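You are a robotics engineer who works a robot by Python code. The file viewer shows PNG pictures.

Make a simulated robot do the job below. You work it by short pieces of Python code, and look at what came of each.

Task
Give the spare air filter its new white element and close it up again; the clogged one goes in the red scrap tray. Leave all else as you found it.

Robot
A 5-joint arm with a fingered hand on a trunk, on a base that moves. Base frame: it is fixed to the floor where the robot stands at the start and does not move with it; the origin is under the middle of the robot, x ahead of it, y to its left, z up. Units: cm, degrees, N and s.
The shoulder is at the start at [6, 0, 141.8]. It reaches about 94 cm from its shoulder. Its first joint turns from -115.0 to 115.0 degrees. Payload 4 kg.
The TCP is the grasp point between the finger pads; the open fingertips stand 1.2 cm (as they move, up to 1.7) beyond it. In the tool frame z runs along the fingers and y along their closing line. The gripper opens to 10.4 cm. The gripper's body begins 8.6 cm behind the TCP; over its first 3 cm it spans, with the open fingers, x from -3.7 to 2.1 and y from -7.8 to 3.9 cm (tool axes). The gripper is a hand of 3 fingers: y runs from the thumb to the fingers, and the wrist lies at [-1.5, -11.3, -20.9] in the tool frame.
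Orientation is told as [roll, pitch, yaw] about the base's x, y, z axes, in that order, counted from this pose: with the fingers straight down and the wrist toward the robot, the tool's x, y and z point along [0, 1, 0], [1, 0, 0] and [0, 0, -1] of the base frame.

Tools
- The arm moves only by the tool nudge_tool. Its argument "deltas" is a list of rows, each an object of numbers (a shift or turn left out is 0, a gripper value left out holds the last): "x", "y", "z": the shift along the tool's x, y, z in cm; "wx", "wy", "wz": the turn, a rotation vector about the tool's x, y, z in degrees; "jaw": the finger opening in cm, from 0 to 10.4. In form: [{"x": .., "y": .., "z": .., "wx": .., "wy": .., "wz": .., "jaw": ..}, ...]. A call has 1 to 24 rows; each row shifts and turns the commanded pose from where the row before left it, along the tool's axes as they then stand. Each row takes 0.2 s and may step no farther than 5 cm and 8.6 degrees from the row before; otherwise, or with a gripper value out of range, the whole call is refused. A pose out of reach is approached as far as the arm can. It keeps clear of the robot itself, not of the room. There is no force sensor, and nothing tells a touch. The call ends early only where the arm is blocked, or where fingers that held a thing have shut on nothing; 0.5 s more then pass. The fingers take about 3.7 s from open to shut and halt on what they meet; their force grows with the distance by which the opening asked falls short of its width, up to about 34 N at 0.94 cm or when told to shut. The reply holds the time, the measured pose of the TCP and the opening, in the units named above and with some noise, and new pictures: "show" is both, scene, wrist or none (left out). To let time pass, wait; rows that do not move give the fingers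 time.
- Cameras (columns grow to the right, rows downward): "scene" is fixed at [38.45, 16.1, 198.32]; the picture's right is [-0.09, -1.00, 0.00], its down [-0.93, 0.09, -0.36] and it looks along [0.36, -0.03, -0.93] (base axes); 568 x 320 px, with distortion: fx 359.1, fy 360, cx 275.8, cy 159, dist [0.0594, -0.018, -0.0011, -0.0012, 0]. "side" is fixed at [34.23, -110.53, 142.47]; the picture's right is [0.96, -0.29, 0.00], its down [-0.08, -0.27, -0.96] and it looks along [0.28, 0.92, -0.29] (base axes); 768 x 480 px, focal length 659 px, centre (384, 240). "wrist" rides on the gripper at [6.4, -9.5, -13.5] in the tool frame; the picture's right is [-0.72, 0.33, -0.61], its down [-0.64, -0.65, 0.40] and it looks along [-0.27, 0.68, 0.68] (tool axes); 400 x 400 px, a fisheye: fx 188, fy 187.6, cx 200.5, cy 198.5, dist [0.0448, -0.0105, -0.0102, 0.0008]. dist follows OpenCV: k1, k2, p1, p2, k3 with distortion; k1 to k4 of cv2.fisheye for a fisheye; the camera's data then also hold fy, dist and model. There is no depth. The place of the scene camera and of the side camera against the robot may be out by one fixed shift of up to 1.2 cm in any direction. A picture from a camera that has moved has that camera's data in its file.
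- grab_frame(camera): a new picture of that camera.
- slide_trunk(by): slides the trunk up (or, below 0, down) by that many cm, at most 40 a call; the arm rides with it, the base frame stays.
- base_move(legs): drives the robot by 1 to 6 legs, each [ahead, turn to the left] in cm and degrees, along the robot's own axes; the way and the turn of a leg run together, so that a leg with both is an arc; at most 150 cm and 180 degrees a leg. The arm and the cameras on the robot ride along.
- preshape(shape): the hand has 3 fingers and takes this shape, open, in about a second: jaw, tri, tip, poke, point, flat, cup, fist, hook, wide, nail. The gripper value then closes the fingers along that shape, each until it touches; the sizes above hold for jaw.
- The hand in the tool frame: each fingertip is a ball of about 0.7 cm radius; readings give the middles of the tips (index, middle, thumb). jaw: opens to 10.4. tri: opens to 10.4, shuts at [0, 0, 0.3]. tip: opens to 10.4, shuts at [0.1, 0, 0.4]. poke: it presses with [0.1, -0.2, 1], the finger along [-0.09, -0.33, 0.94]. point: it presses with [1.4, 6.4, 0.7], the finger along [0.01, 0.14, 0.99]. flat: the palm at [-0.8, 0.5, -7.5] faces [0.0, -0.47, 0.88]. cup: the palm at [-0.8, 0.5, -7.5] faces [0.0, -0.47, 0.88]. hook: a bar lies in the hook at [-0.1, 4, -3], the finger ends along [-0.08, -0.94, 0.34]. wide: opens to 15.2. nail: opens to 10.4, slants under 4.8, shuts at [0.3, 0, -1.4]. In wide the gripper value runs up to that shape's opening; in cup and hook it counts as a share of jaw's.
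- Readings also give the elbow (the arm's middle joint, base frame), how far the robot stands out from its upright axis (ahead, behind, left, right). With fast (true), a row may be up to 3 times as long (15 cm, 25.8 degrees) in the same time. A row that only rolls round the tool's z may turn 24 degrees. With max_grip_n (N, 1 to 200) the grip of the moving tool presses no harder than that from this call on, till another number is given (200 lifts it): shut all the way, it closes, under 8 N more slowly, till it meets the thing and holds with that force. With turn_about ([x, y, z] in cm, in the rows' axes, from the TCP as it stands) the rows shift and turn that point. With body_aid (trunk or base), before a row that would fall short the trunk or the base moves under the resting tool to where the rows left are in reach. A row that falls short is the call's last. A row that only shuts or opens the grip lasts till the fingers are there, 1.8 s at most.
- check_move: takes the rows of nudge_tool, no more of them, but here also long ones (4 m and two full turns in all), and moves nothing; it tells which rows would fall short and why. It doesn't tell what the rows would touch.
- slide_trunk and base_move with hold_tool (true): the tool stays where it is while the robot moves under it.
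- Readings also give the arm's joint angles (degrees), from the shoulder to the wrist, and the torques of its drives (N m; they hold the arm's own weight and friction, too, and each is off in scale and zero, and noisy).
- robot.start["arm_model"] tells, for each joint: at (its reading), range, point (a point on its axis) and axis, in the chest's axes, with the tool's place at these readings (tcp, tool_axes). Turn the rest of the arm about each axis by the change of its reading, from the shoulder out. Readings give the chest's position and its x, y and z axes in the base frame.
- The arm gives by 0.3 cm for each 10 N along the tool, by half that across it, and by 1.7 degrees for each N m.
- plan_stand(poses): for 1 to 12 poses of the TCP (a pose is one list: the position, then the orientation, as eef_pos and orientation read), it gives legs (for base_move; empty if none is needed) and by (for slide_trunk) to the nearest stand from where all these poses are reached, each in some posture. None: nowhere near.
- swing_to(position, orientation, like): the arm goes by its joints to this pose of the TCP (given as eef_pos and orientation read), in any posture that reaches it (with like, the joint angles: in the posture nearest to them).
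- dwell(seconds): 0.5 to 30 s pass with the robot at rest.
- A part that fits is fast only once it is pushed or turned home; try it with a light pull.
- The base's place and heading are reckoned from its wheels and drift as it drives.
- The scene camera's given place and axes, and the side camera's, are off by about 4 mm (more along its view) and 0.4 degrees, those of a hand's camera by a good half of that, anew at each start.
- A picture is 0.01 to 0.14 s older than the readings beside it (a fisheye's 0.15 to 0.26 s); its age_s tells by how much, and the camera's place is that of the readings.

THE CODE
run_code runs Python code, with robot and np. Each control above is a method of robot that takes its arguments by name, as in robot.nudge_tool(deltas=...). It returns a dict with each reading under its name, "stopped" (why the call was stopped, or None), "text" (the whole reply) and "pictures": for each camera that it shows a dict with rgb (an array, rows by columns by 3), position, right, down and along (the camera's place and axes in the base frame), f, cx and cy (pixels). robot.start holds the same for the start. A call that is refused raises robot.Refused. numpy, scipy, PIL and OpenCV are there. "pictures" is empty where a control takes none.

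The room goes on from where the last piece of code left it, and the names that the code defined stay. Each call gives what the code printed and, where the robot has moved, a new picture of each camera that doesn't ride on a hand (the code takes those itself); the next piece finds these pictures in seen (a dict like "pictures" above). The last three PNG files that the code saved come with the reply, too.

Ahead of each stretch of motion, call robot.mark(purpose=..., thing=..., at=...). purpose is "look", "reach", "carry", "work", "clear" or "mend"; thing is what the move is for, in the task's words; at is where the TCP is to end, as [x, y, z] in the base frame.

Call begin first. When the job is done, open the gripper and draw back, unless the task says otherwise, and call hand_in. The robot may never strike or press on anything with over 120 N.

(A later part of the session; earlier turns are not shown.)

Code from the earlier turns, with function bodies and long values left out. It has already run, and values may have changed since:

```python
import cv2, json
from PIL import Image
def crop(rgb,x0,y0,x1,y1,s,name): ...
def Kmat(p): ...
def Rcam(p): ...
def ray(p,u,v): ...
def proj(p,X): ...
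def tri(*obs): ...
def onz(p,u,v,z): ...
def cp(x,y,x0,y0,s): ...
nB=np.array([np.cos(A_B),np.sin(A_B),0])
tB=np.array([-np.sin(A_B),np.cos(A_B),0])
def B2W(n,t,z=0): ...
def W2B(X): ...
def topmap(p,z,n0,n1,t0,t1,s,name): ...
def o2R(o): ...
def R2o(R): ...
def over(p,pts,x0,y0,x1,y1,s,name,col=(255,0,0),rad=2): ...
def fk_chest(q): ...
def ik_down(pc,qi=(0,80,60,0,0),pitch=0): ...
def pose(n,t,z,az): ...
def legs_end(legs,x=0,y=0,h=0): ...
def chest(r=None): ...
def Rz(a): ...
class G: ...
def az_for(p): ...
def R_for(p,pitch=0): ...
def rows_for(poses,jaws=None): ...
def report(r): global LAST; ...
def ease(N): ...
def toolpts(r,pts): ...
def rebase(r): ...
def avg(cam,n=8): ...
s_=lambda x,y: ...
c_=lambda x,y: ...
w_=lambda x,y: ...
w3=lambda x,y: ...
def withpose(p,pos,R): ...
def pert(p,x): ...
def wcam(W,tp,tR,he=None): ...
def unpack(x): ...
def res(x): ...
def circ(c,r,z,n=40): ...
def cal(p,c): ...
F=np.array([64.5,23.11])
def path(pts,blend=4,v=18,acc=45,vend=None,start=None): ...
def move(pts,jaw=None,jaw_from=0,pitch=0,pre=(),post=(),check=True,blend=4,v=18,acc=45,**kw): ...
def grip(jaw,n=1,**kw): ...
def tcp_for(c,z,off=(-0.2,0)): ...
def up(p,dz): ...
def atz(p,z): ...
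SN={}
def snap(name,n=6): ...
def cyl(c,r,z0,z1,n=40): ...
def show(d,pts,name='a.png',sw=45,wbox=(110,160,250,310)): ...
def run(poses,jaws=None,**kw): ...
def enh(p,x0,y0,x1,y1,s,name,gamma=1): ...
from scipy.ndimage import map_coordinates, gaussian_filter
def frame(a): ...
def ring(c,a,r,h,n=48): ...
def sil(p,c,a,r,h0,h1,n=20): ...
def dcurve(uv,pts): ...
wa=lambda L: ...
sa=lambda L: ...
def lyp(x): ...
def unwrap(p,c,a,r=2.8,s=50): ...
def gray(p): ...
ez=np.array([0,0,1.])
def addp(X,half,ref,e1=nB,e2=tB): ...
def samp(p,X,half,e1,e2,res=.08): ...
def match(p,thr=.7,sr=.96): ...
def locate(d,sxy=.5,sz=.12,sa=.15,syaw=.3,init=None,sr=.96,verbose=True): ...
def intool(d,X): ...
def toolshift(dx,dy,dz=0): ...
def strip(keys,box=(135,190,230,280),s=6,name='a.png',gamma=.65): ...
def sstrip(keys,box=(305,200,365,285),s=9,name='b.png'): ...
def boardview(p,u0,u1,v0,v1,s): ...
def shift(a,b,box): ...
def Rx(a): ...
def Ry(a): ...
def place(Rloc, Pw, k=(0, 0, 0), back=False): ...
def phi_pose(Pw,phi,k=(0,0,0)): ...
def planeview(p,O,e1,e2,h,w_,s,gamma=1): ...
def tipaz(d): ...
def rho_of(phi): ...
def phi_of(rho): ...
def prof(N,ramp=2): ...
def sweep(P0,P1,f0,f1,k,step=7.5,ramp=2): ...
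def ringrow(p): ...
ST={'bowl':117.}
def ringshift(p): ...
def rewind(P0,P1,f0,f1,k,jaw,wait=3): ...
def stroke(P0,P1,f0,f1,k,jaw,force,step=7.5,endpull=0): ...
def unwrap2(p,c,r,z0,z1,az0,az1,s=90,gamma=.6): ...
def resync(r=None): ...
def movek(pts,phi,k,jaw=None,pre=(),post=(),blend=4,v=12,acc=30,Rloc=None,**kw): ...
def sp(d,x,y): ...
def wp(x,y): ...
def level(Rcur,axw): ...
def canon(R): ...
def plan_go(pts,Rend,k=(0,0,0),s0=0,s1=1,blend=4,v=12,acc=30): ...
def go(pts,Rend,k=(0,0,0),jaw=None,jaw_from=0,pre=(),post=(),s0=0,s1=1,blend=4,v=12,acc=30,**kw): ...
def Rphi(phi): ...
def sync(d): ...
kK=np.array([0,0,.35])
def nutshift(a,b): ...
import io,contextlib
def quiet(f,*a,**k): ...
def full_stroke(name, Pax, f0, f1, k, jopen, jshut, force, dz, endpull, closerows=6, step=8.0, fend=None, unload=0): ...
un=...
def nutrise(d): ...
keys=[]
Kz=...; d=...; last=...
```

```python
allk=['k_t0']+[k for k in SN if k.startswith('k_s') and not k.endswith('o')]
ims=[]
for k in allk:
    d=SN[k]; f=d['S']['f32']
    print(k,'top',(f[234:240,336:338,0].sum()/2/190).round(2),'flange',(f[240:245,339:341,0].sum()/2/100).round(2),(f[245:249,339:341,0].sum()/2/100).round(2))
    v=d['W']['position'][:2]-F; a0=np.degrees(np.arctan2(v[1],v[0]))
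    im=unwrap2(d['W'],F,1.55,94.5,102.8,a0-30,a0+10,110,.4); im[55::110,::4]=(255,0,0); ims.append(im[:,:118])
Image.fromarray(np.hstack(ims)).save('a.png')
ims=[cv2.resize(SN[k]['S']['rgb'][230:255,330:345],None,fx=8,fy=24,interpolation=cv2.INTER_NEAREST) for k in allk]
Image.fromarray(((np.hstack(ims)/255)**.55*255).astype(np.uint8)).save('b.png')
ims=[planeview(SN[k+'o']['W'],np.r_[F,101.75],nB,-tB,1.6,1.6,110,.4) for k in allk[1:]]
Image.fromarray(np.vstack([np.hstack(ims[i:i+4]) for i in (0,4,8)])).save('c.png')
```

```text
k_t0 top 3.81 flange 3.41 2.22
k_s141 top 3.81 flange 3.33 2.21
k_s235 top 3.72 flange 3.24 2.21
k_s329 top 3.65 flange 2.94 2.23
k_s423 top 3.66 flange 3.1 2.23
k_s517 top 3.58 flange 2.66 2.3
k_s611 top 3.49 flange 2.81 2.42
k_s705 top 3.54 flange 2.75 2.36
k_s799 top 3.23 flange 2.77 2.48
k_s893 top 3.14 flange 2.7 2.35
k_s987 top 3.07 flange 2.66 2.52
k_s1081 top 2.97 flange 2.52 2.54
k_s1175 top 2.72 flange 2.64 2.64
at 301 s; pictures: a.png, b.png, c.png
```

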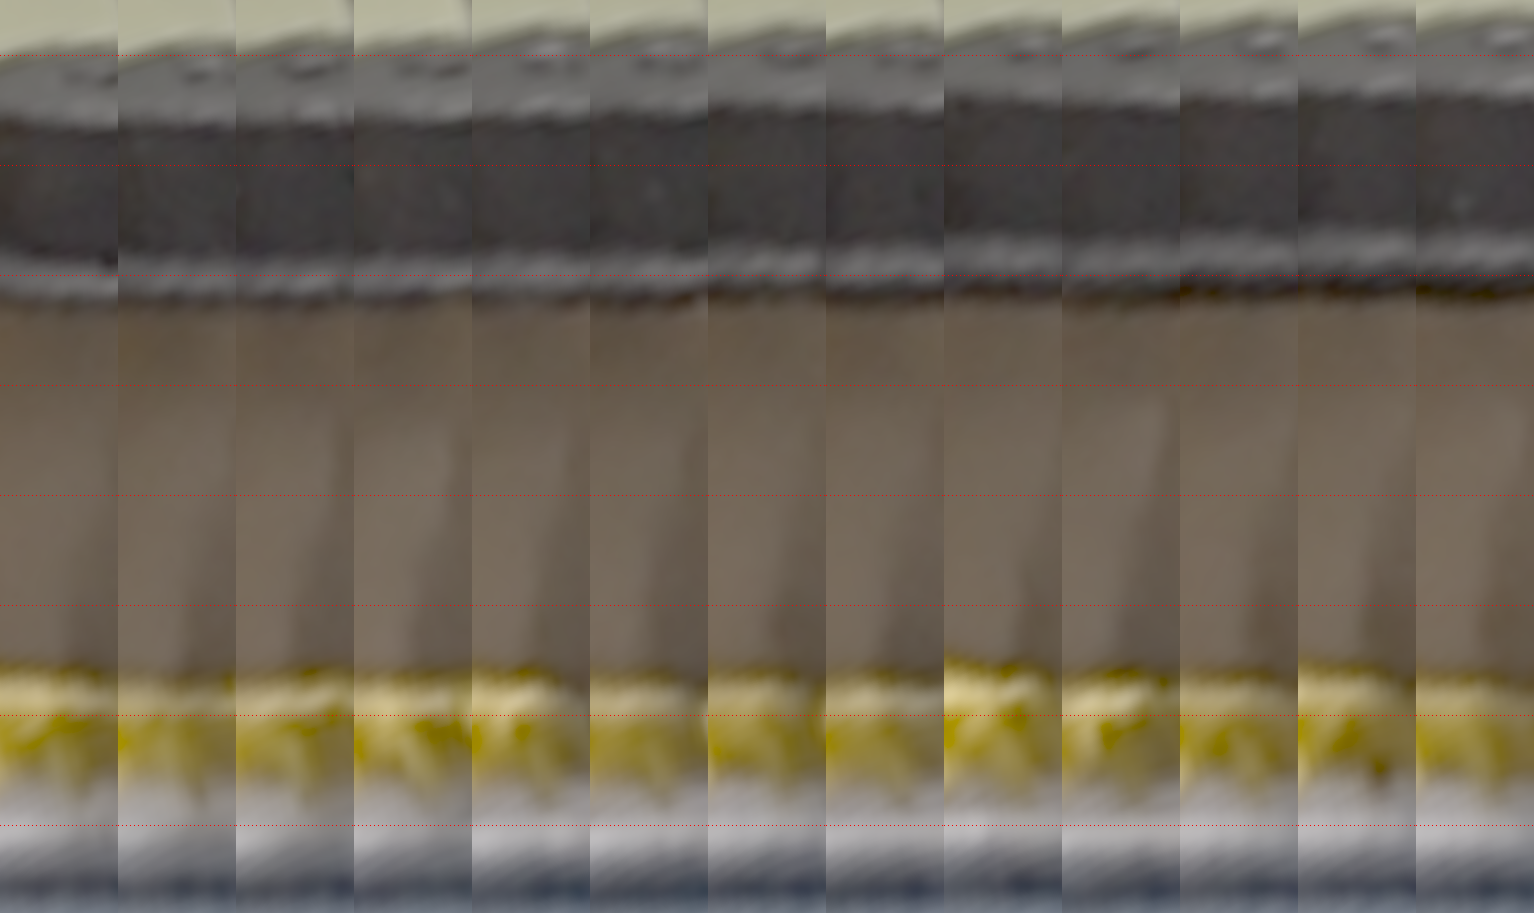

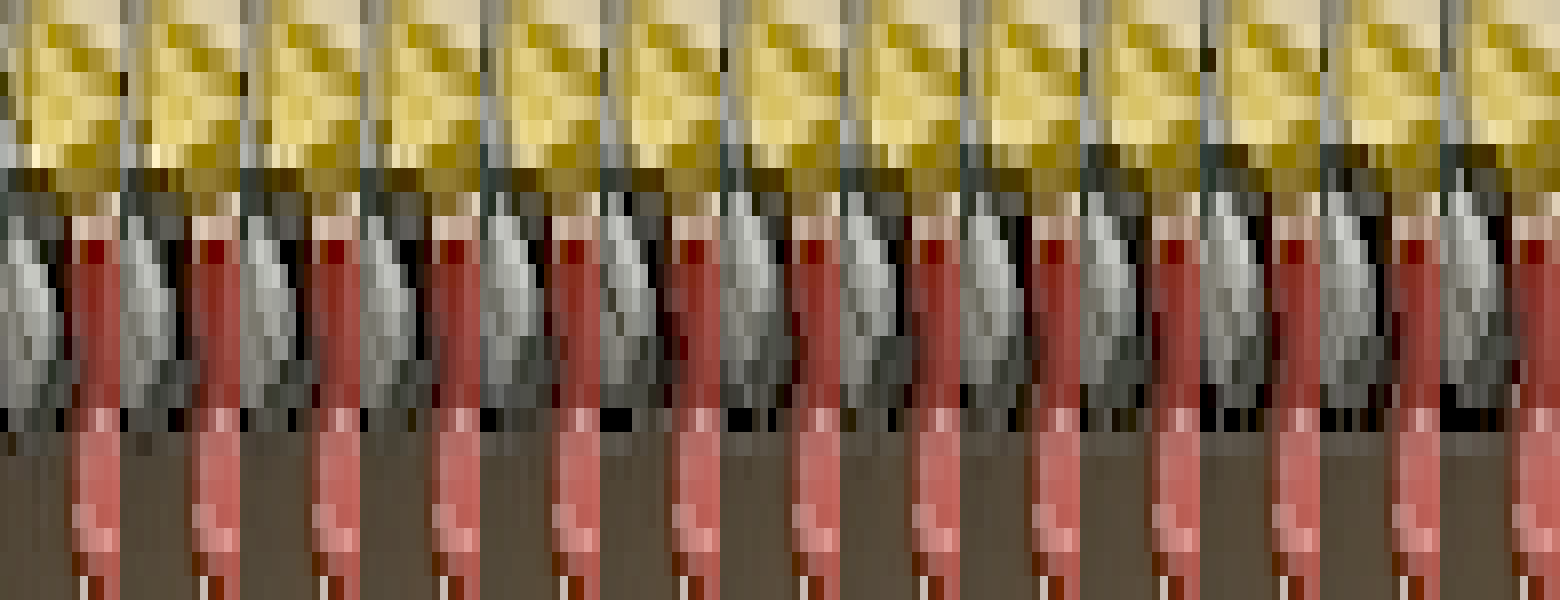

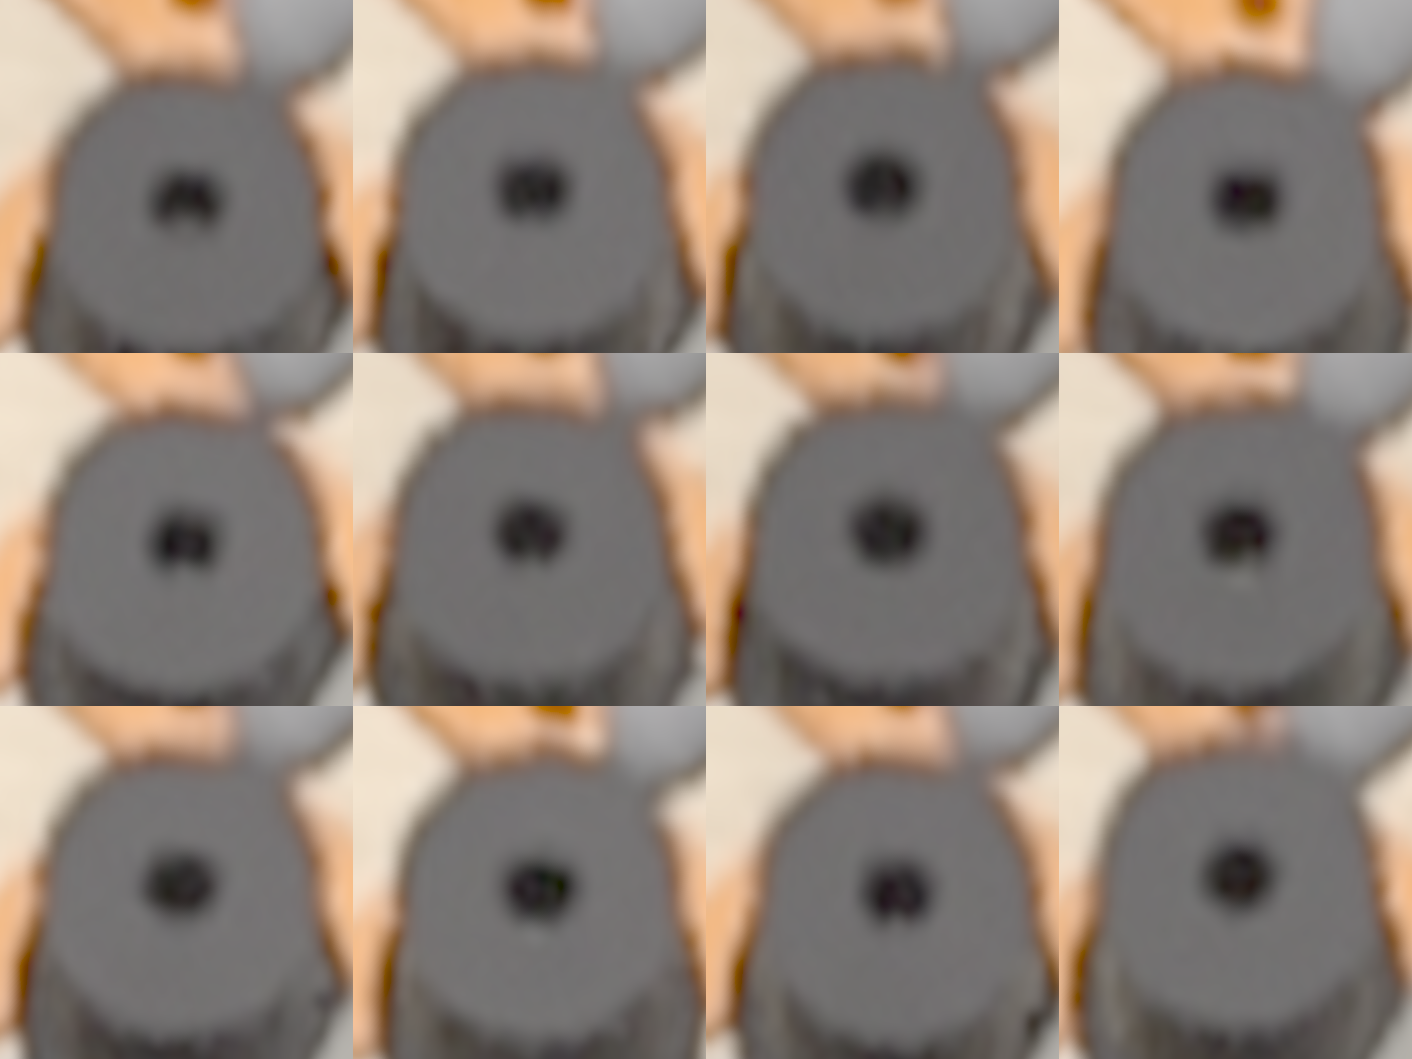

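```python
kI=np.array([0.02,4.25,.35]); Pn=G.p+G.R@kK+[0,0,-.25]
yh=phi_pose(np.r_[F,101.3],0,kK)[1][:,1]
Pend=np.r_[F,101.35]+yh*(2.35-4.25)
robot.mark(purpose='work',thing='black baffle nut of the spare air filter',at=list(phi_pose(Pend,0,kK)[0]))
sw=sweep(Pn,Pn,45,0,kK,step=7); N=len(sw); poses=[phi_pose(Pn,45,kK)]*3
for (p,R),s in zip(sw,ease(N)):
    P_=Pn+(np.r_[F,101.35]-Pn)*s+R[:,1]*(2.35-4.25)*s; poses.append(place(R,P_,kK))
poses+=poses[-1:]
r=run(poses,[7.0]*len(poses),max_grip_n=30)
d=locate(snap('k_c0')); print(intool(d,np.r_[F,101.35]),tipaz(d))
show(d,np.vstack([cyl(F,1.25,100.5,101.9),circ(F,1.7,100.5),d['tp']+np.array(r['fingertips'])@d['tR'].T]))
enh(d['S'],305,205,355,260,18,'b.png',.5)
```

```text
t 304.1 stop None pos [63.16, 22.13, 101.83] B [ 66.84   3.28 101.83] ori [0.4, 0.0, 34.4] open 7.02
   meas-cmd [0.23 0.1  0.13] [ 0.4   0.   -0.12] tq [-0.41, -18.12, 0.28, -3.13, 0.14, -0.66, -0.29] tips [[-0.01, 4.09, 0.41], [-0.89, -0.41, -4.71], [-0.04, -4.43, 0.3]]
loc n [0, 1, 3, 4, 8, 11, 12, 13, 14, 15, 16] rms px 0.22 corr [-0.19 -0.02 -0.04  0.1  -0.06 -0.04] true-cmd [0.04 0.07 0.09]
[-0.04  1.83  0.44] (array([  35. , -124. , -145.6]), array([2.26, 2.42, 6.26]), array([101.38, 106.49, 101.48]))
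at 304 s; pictures: scene, side, a.png, b.png
```

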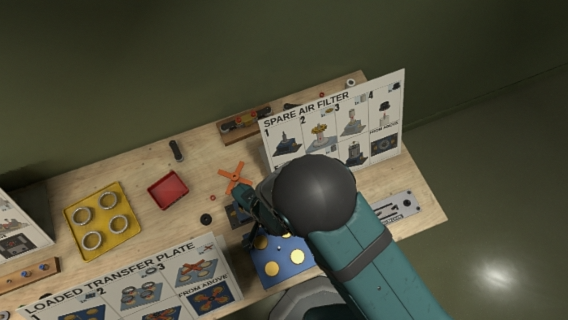

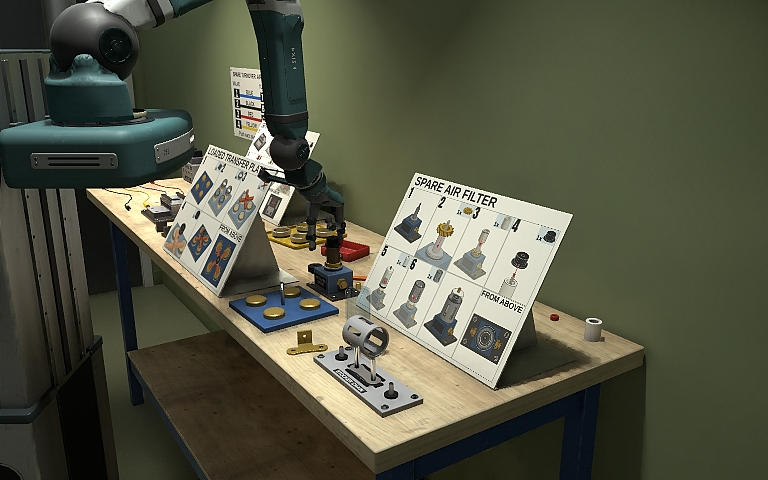

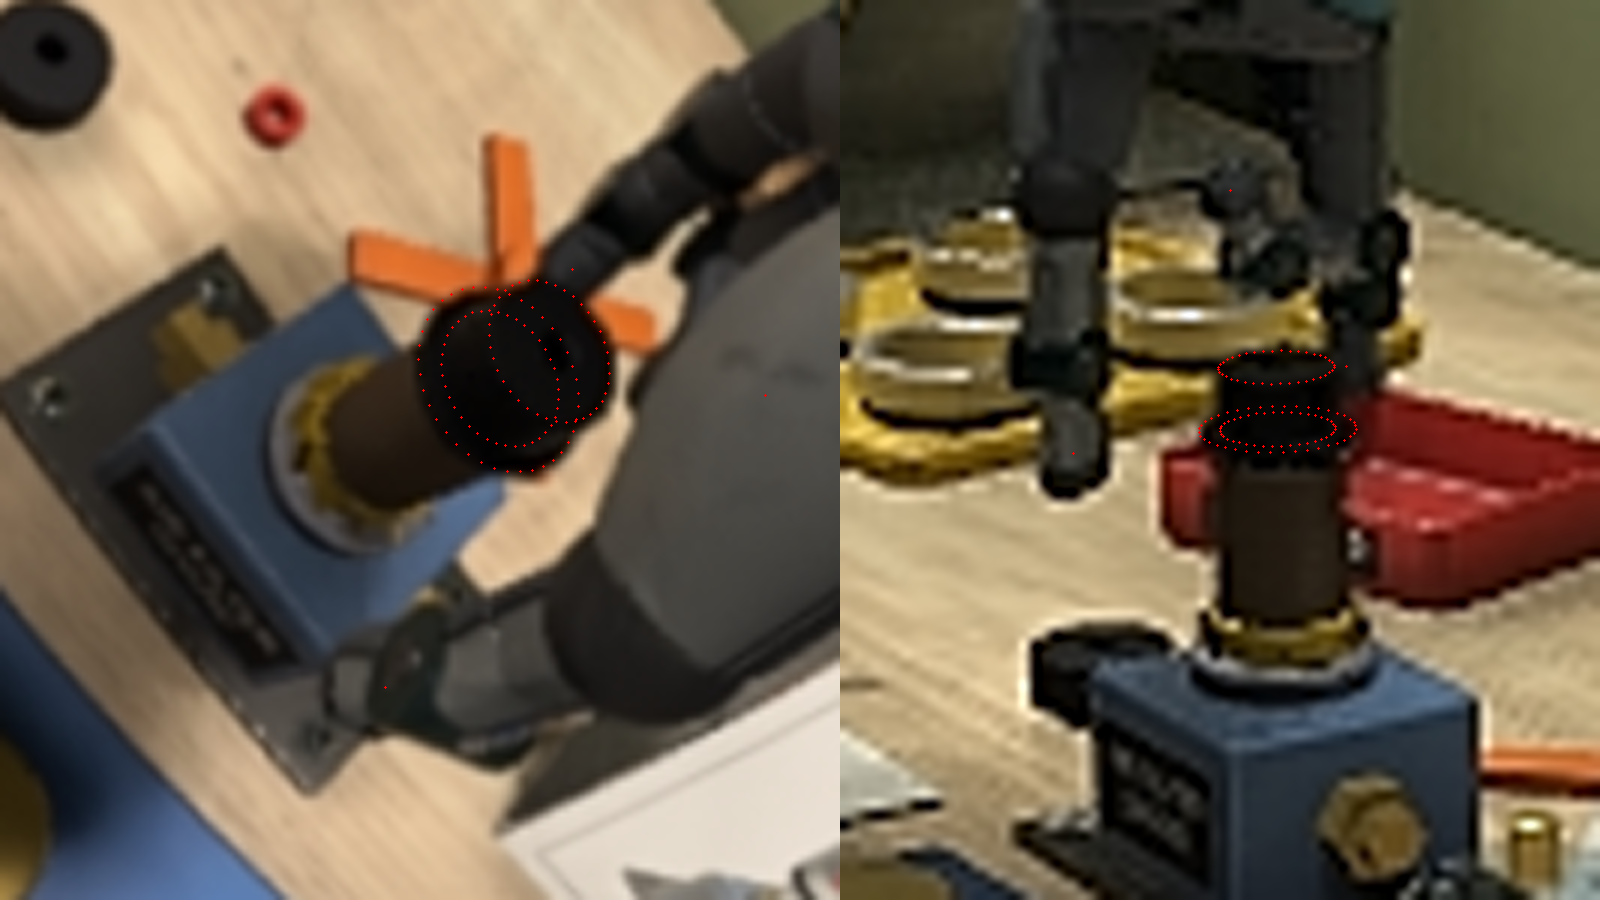

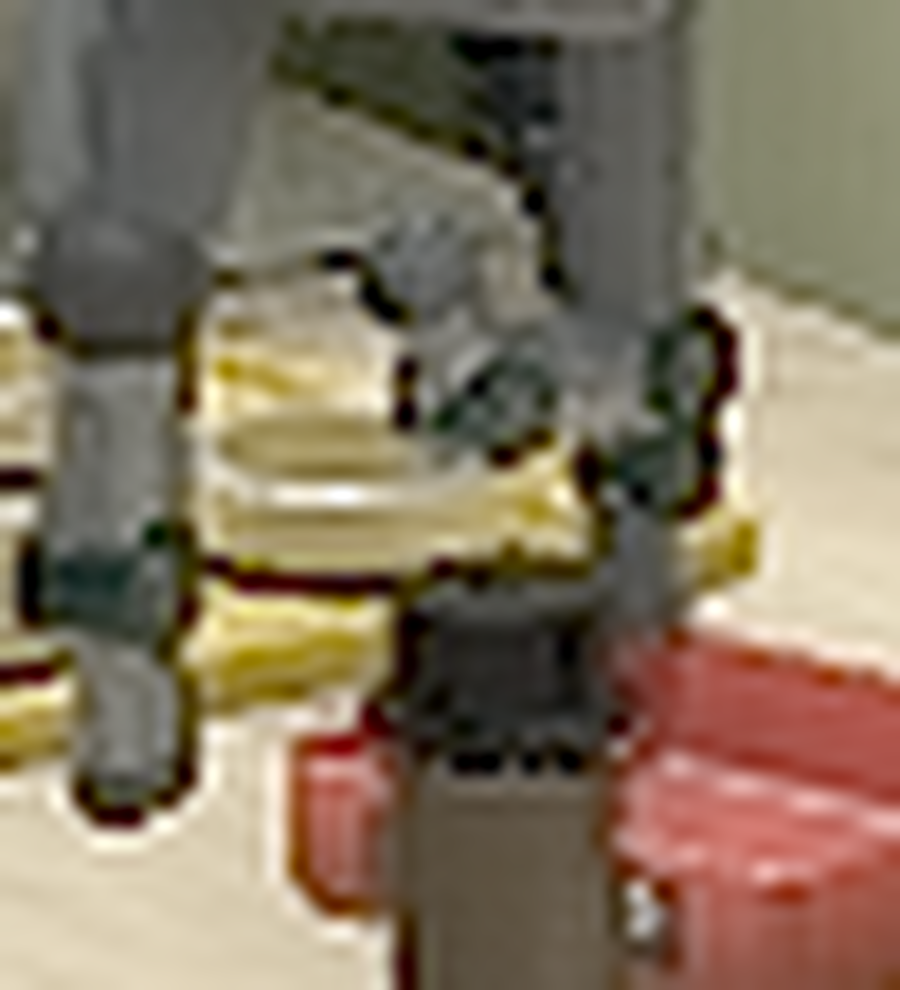

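```python
sync(d); kI=np.array([0,4.1,.4]); TQ0=np.array(r['joint torques'])
def force(r,tq0):
    # rough force on the hand (left, outward, up) from the torque changes
    dt=np.array(r['joint torques'])-tq0; q=np.array(r['joint angles']); p,R,pts=fk_chest(q); az=np.radians(-q[0]); er=np.array([np.cos(az),np.sin(az),0]); el=np.array([-er[1],er[0],0])
    axs={0:-ez,1:el,3:el,5:el}; sig={0:.3,1:.35,3:.35,5:.07}
    J=np.array([np.cross(axs[i],(p-pts[i])/100)/sig[i] for i in axs]); f=np.linalg.lstsq(-J,np.array([dt[i]/sig[i] for i in axs]),rcond=None)[0]
    return np.array([f@el,f@er,f[2]]).round(1)
def crank(a0,a1,r0,r1,z0,z1,k,N,phi=0,c=None,**kw):
    c=F if c is None else c; poses=[]
    for i in range(1,N+1):
        s=i/N; a=np.radians(a0+(a1-a0)*s); rr=r0+(r1-r0)*min(1,i/2)
        poses.append(phi_pose(np.r_[c+rr*np.array([np.cos(a),np.sin(a)]),z0+(z1-z0)*s],phi,k))
    return quiet(run,poses,**kw)
def nuttop(d):
    f=d['S']['f32']; return (f[226:241,329:334,0].sum()/5/190).round(2)
robot.mark(purpose='work',thing='black baffle nut of the spare air filter',at=list(G.p))
CA=35.; rr=2.26; print(nuttop(d))
for i in range(4):
    r=crank(CA,CA+90,rr,1.62,101.35+.03*i,101.38+.03*i,kI,4); CA+=90; rr=1.62
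    d=locate(snap('k_c%d'%(i+1),3),verbose=False); fo=force(r,TQ0); print(CA,r['stopped'],'F',fo,r['fingertips'][0],[x[0] for x in tipaz(d)],r['opening'])
    if r['stopped'] or np.linalg.norm(fo)>20: break
print(nuttop(d))
strip(['k_c0','k_c2','k_c4'],box=(140,180,235,270),s=6); sstrip(['k_c0','k_c2','k_c4'])
```

```text
4.38
125.0 None F [0.4 0.8 3. ] [0.12, 4.42, 0.36] [np.float64(110.9), np.float64(1.91), np.float64(101.41)] 7.37
215.0 None F [ 1.5 -4.9  3.5] [-0.21, 3.59, 0.46] [np.float64(-143.5), np.float64(2.32), np.float64(101.35)] 6.91
305.0 None F [-0.8  1.3 -0. ] [-0.05, 4.53, 0.4] [np.float64(-38.2), np.float64(1.85), np.float64(101.48)] 7.25
395.0 None F [-0.9  0.9 -1.3] [-0.03, 4.15, 0.5] [np.float64(26.3), np.float64(1.76), np.float64(101.38)] 7.04
4.34
at 310 s; pictures: scene, side, a.png, b.png
```

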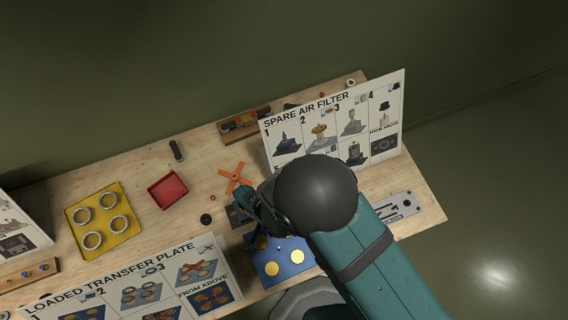

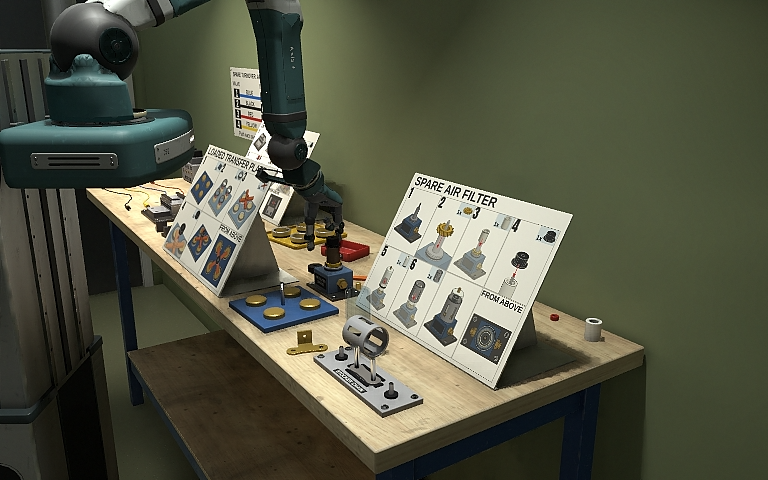

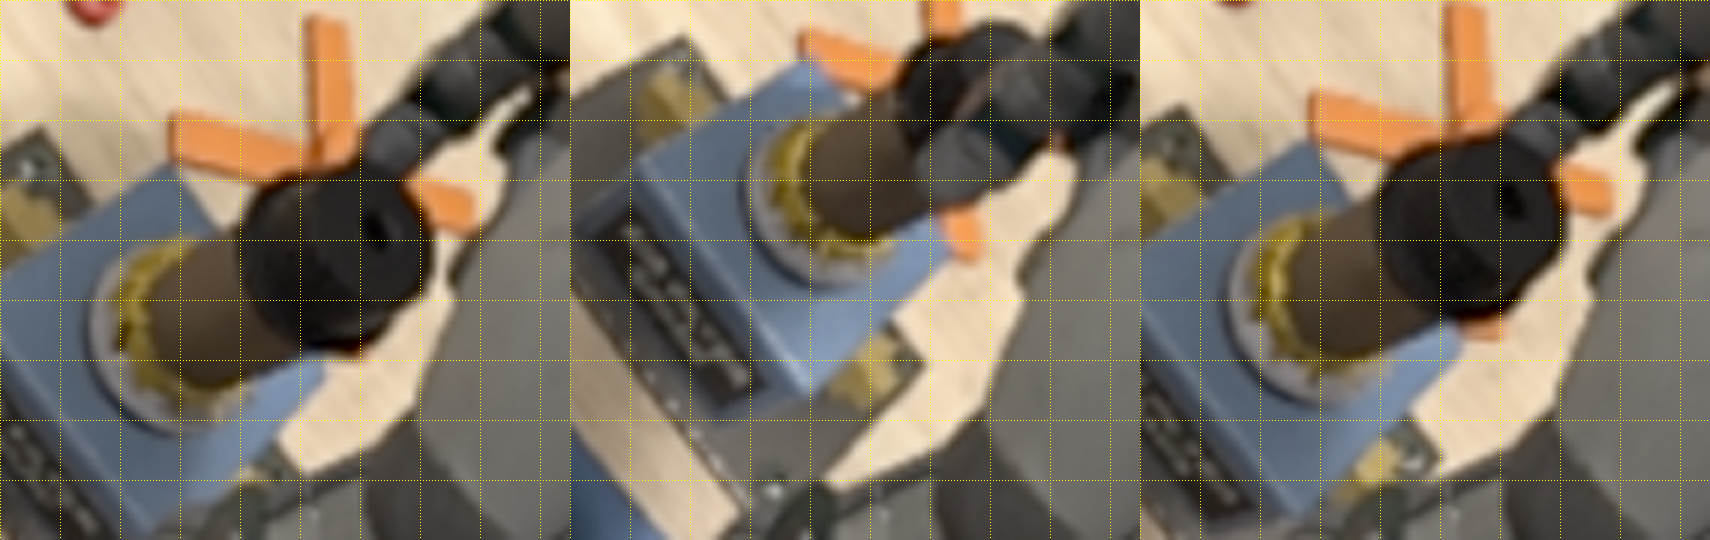

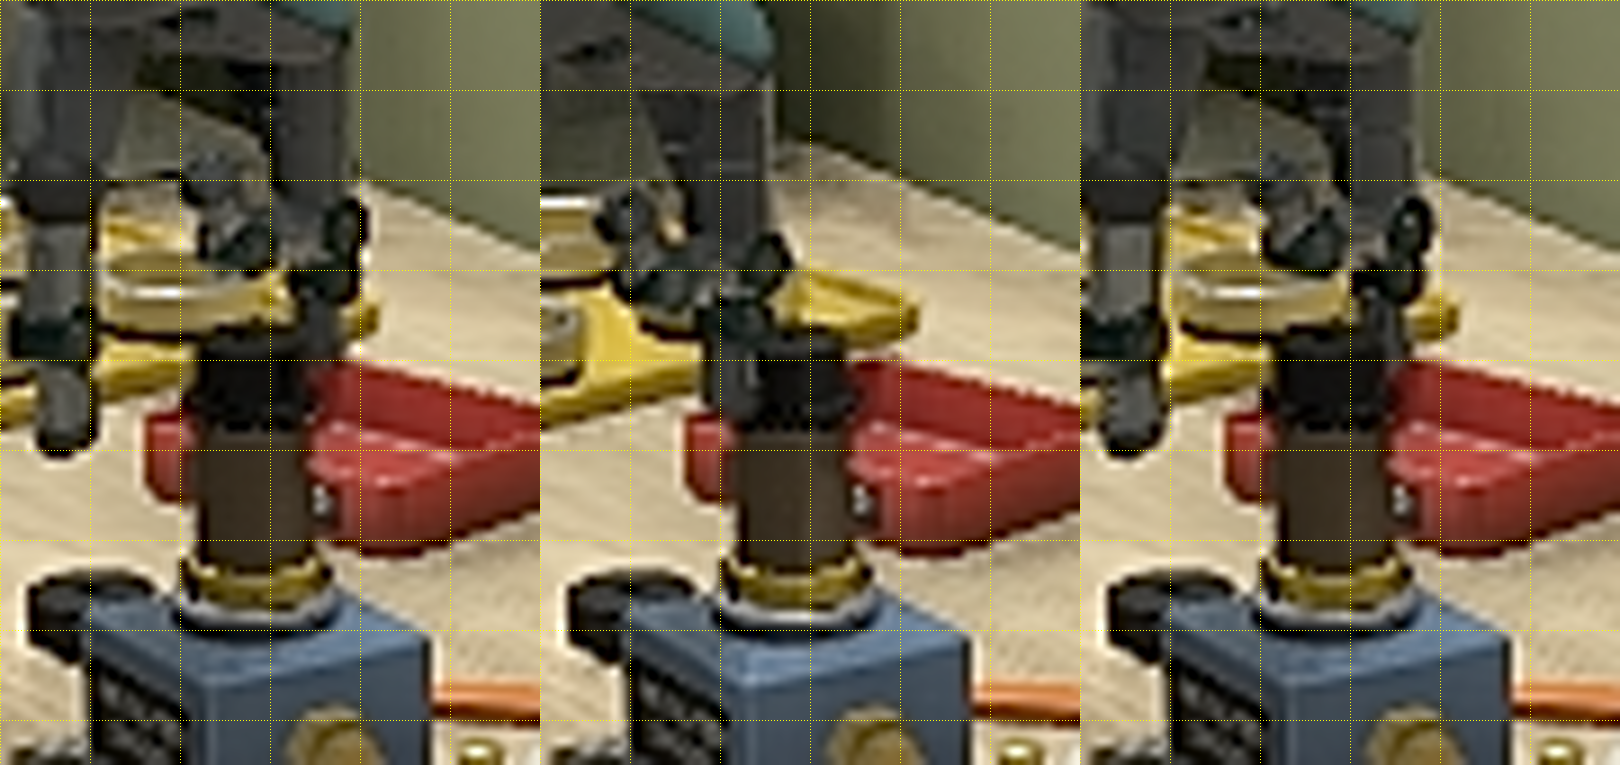

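```python
def crank(a0,a1,rx,ry,cy,z0,z1,k,N,phi=0,c=None,**kw):
    # angles count from the tool's y, anticlockwise
    c=F if c is None else c; poses=[]; R=phi_pose(np.r_[c,z0],phi,k)[1]; ey=R[:2,1]/np.linalg.norm(R[:2,1]); ex=np.array([-ey[1],ey[0]])
    for i in range(1,N+1):
        s=i/N; a=np.radians(a0+(a1-a0)*s)
        poses.append(phi_pose(np.r_[c+ey*(cy+ry*np.cos(a))+ex*rx*np.sin(a),z0+(z1-z0)*s],phi,k))
    return quiet(run,poses,**kw)
CA=0.; Cz=101.45
for i,(da,N) in enumerate(((90,4),(180,6),(90,3))):
    r=crank(CA,CA+da,1.35,1.3,-.25,Cz,Cz+da/360*.1,kI,N); CA+=da; Cz+=da/360*.1
    d=locate(snap('k_d%d'%(i+1),3),verbose=False); fo=force(r,TQ0); print(CA,r['stopped'],'F',fo,r['fingertips'][0],[float(x[0]) for x in tipaz(d)],r['opening'])
    if r['stopped'] or np.linalg.norm(fo)>20: break
print(nuttop(d))
strip(['k_c4','k_d3'],box=(140,180,235,270),s=6); sstrip(['k_c0','k_c4','k_d3'])
```

```text
90.0 None F [ 3.8 -0.2 -0. ] [0.09, 3.68, 0.59] [143.9, 1.84, 101.34] 6.81
270.0 None F [-1.6  0.8  0.8] [-0.05, 4.99, 0.3] [-28.8, 1.81, 101.6] 7.52
360.0 None F [-1.   4.6  0.2] [0.21, 4.54, 0.34] [36.4, 1.72, 101.64] 7.28
4.28
at 316 s; pictures: scene, side, a.png, b.png
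```

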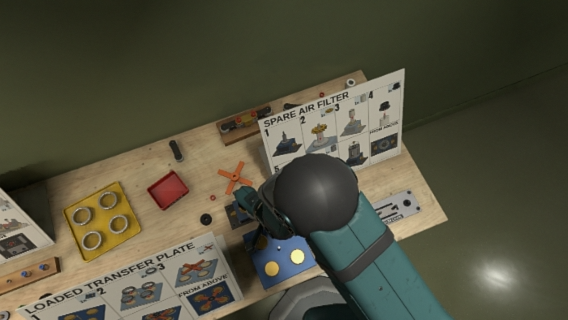

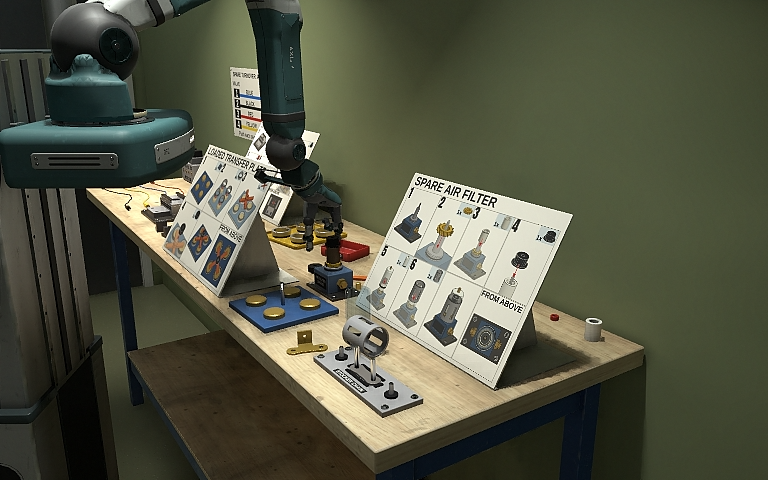

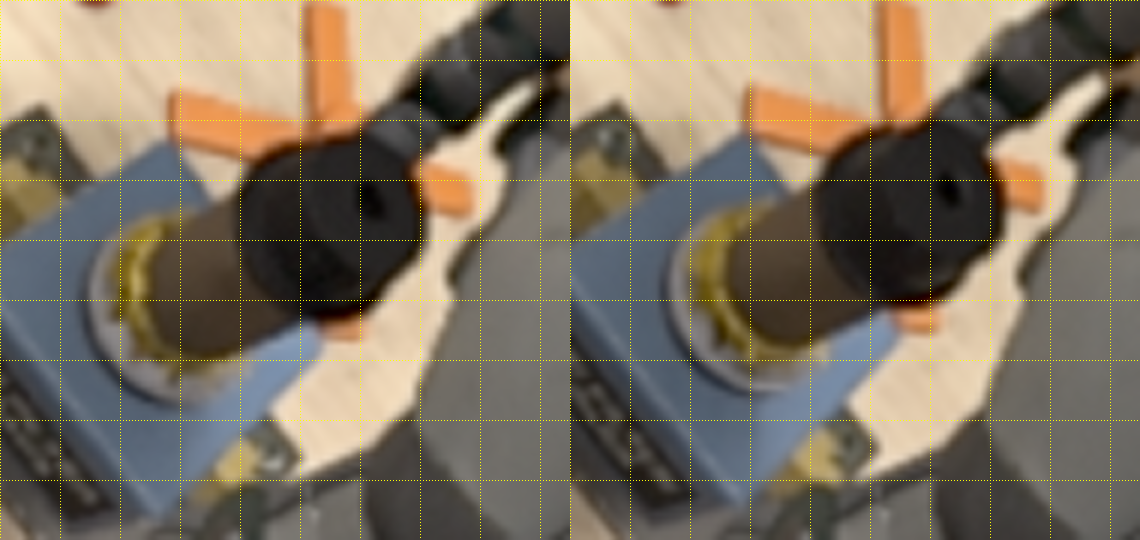

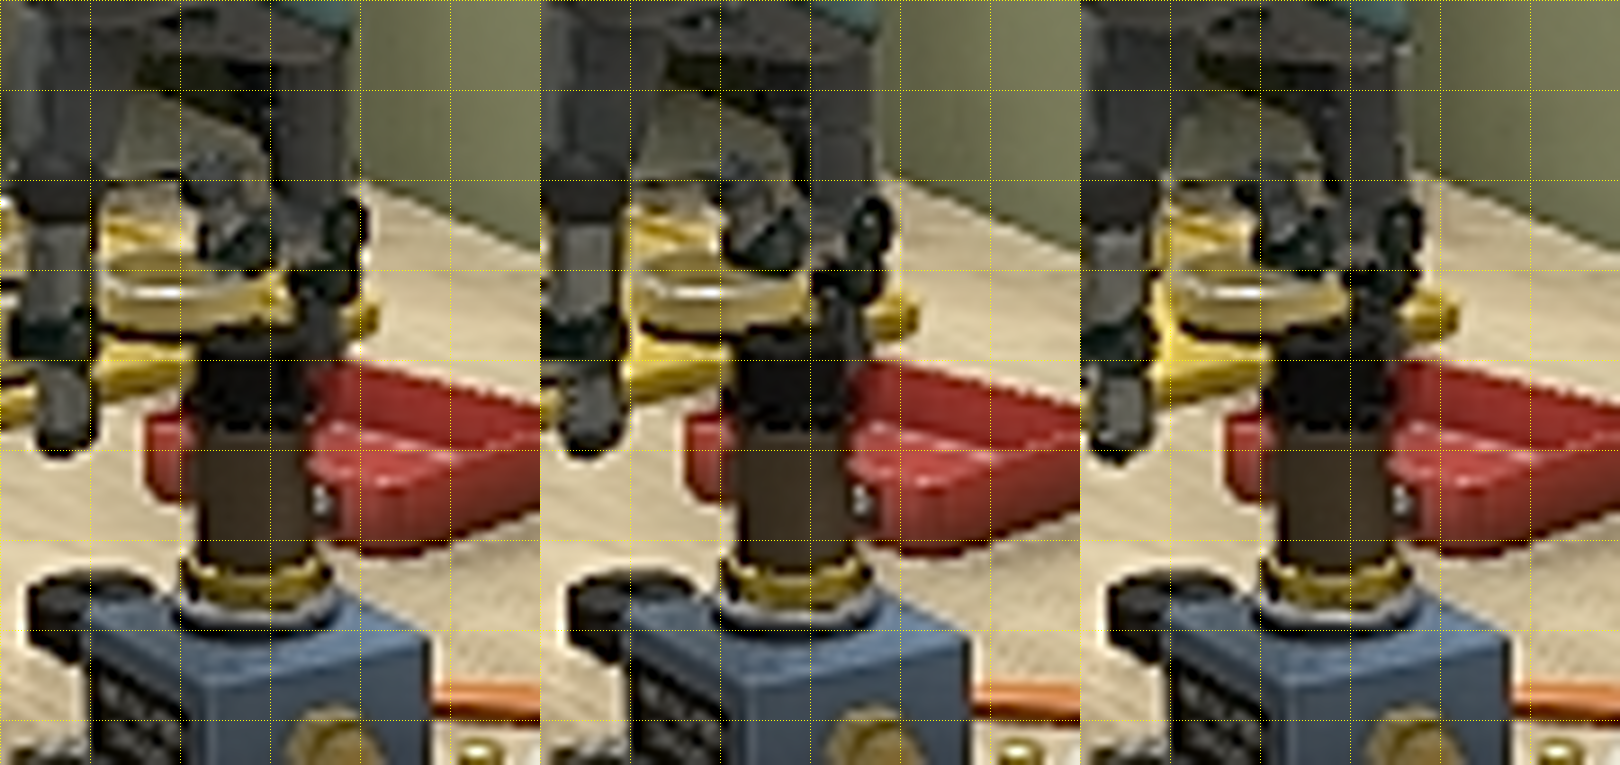

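```python
import inspect
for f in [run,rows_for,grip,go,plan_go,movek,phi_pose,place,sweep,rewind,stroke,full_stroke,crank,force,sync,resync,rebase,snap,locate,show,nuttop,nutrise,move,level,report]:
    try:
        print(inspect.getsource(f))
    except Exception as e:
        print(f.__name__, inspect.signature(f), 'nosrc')
print(G.p,G.R, getattr(G,'jaw',None))
```

```text
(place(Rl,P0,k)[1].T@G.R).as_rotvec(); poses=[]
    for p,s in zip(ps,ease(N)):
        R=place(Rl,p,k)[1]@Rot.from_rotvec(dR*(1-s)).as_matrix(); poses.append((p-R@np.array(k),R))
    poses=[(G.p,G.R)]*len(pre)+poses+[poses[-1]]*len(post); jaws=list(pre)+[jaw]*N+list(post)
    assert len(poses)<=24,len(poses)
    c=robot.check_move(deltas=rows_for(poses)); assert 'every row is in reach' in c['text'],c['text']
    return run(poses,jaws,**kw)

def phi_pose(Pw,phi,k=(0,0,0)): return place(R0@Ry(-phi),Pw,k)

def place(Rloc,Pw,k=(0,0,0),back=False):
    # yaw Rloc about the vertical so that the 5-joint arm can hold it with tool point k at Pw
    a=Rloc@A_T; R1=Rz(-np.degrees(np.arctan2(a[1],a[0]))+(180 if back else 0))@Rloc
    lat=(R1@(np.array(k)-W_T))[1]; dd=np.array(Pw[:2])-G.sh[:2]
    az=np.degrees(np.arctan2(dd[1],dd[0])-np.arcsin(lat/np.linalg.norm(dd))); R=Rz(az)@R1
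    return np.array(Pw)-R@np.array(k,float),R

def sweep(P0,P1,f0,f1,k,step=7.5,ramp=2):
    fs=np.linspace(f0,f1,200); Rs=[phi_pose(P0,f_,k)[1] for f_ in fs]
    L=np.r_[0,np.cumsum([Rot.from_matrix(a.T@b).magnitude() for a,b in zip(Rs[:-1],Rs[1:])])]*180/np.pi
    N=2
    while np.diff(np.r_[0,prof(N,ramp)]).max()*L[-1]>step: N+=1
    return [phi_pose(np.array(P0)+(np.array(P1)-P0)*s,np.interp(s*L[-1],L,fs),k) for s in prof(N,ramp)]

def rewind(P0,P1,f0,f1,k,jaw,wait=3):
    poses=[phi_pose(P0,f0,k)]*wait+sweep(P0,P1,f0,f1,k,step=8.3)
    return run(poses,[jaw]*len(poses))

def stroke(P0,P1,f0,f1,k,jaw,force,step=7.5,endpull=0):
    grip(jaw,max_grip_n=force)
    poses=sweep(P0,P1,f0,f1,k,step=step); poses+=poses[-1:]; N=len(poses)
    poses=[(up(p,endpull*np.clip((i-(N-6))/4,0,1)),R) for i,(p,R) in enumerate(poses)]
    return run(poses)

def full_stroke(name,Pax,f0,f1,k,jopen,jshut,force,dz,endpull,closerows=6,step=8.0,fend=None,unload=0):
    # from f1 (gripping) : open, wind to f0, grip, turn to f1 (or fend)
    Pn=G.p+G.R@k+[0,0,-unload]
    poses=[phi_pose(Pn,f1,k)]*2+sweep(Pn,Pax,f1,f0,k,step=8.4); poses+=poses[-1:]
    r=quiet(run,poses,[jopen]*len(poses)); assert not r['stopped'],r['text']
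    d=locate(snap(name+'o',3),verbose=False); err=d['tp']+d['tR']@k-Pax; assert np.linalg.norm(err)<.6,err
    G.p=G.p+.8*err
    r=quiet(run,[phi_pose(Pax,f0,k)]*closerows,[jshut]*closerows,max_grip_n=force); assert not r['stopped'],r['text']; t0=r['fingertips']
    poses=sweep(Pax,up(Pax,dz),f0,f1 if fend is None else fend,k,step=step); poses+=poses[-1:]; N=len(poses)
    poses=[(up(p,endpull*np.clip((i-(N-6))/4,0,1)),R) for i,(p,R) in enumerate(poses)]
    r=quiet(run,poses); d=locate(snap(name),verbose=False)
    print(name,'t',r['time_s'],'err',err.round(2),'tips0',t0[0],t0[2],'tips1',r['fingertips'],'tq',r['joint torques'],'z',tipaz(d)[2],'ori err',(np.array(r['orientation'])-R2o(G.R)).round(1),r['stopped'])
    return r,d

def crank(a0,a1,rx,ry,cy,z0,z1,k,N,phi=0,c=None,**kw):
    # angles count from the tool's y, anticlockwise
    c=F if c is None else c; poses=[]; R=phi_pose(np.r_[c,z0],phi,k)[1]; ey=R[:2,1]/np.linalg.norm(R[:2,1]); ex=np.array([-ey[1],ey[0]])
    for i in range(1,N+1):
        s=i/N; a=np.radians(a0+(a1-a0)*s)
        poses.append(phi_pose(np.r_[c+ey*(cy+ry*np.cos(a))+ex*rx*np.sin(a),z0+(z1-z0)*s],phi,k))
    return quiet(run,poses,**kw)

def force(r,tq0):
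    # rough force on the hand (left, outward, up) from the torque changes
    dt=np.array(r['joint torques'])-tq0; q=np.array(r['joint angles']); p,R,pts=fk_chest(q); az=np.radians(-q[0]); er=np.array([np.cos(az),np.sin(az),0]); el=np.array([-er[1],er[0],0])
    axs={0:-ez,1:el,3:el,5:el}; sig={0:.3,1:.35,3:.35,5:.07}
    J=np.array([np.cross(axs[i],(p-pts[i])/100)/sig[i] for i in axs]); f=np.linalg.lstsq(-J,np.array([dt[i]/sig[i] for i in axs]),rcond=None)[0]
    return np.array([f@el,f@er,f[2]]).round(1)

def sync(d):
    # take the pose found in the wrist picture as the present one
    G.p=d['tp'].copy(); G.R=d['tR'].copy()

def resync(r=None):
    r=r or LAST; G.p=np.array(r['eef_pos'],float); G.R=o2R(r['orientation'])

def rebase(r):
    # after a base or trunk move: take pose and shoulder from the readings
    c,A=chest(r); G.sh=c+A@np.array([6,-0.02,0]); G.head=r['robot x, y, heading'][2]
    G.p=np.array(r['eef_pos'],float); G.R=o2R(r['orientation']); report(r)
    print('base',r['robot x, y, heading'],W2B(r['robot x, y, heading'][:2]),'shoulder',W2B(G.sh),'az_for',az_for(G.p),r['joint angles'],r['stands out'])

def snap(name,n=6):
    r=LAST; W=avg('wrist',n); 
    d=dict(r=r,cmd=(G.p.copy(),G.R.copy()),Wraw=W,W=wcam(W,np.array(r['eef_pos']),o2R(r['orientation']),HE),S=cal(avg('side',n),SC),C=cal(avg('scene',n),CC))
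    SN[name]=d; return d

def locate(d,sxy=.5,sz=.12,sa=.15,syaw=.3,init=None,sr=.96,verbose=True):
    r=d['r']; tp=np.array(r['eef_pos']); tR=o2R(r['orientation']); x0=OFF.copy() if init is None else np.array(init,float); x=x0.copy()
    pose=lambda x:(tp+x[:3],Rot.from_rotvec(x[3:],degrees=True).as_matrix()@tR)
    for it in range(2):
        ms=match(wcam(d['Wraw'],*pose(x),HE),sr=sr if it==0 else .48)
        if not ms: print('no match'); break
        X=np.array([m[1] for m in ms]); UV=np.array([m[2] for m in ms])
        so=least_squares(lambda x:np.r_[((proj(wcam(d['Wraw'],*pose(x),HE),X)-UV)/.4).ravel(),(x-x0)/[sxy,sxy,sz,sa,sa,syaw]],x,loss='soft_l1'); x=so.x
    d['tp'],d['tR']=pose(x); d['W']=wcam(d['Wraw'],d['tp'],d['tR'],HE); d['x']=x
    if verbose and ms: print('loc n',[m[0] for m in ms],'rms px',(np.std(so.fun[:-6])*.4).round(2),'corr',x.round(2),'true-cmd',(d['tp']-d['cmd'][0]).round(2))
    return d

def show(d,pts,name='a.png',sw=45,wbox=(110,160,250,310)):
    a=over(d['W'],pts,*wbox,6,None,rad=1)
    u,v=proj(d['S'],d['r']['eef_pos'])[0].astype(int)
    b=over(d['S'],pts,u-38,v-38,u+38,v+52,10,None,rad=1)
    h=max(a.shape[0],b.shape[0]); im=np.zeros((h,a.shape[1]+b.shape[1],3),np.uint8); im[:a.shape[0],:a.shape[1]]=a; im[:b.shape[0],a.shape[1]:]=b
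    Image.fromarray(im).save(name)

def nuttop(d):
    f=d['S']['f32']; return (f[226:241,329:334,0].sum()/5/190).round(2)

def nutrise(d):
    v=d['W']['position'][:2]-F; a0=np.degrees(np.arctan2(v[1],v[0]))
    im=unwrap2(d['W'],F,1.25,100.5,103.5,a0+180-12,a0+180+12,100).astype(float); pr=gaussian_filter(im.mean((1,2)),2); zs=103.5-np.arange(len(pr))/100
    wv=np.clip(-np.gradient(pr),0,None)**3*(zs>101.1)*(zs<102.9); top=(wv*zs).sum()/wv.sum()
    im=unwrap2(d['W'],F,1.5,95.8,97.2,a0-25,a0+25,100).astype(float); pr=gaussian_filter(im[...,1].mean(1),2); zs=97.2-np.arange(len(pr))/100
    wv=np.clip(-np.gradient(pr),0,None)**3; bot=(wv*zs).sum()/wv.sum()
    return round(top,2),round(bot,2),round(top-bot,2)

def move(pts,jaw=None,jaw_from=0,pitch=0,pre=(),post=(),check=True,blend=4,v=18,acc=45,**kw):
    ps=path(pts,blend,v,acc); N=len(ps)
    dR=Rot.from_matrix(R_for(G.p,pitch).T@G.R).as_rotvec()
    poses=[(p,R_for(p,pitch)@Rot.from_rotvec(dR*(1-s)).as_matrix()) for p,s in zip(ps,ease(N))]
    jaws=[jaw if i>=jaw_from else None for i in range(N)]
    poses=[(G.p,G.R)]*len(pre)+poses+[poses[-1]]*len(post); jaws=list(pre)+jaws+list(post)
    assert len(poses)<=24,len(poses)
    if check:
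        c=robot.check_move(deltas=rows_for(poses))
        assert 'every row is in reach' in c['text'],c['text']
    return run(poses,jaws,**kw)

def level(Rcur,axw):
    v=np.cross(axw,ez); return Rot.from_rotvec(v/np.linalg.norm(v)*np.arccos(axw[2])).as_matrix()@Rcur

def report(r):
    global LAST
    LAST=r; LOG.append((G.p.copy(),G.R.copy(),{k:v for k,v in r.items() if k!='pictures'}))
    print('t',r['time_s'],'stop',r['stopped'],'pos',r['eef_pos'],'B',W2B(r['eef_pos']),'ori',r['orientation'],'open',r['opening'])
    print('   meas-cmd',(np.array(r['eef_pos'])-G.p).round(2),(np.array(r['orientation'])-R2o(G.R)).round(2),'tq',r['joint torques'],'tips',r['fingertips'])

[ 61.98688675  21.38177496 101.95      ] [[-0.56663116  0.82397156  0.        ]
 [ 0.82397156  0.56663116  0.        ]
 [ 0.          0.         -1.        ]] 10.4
at 316 s; pictures: none, as the robot has not moved
```

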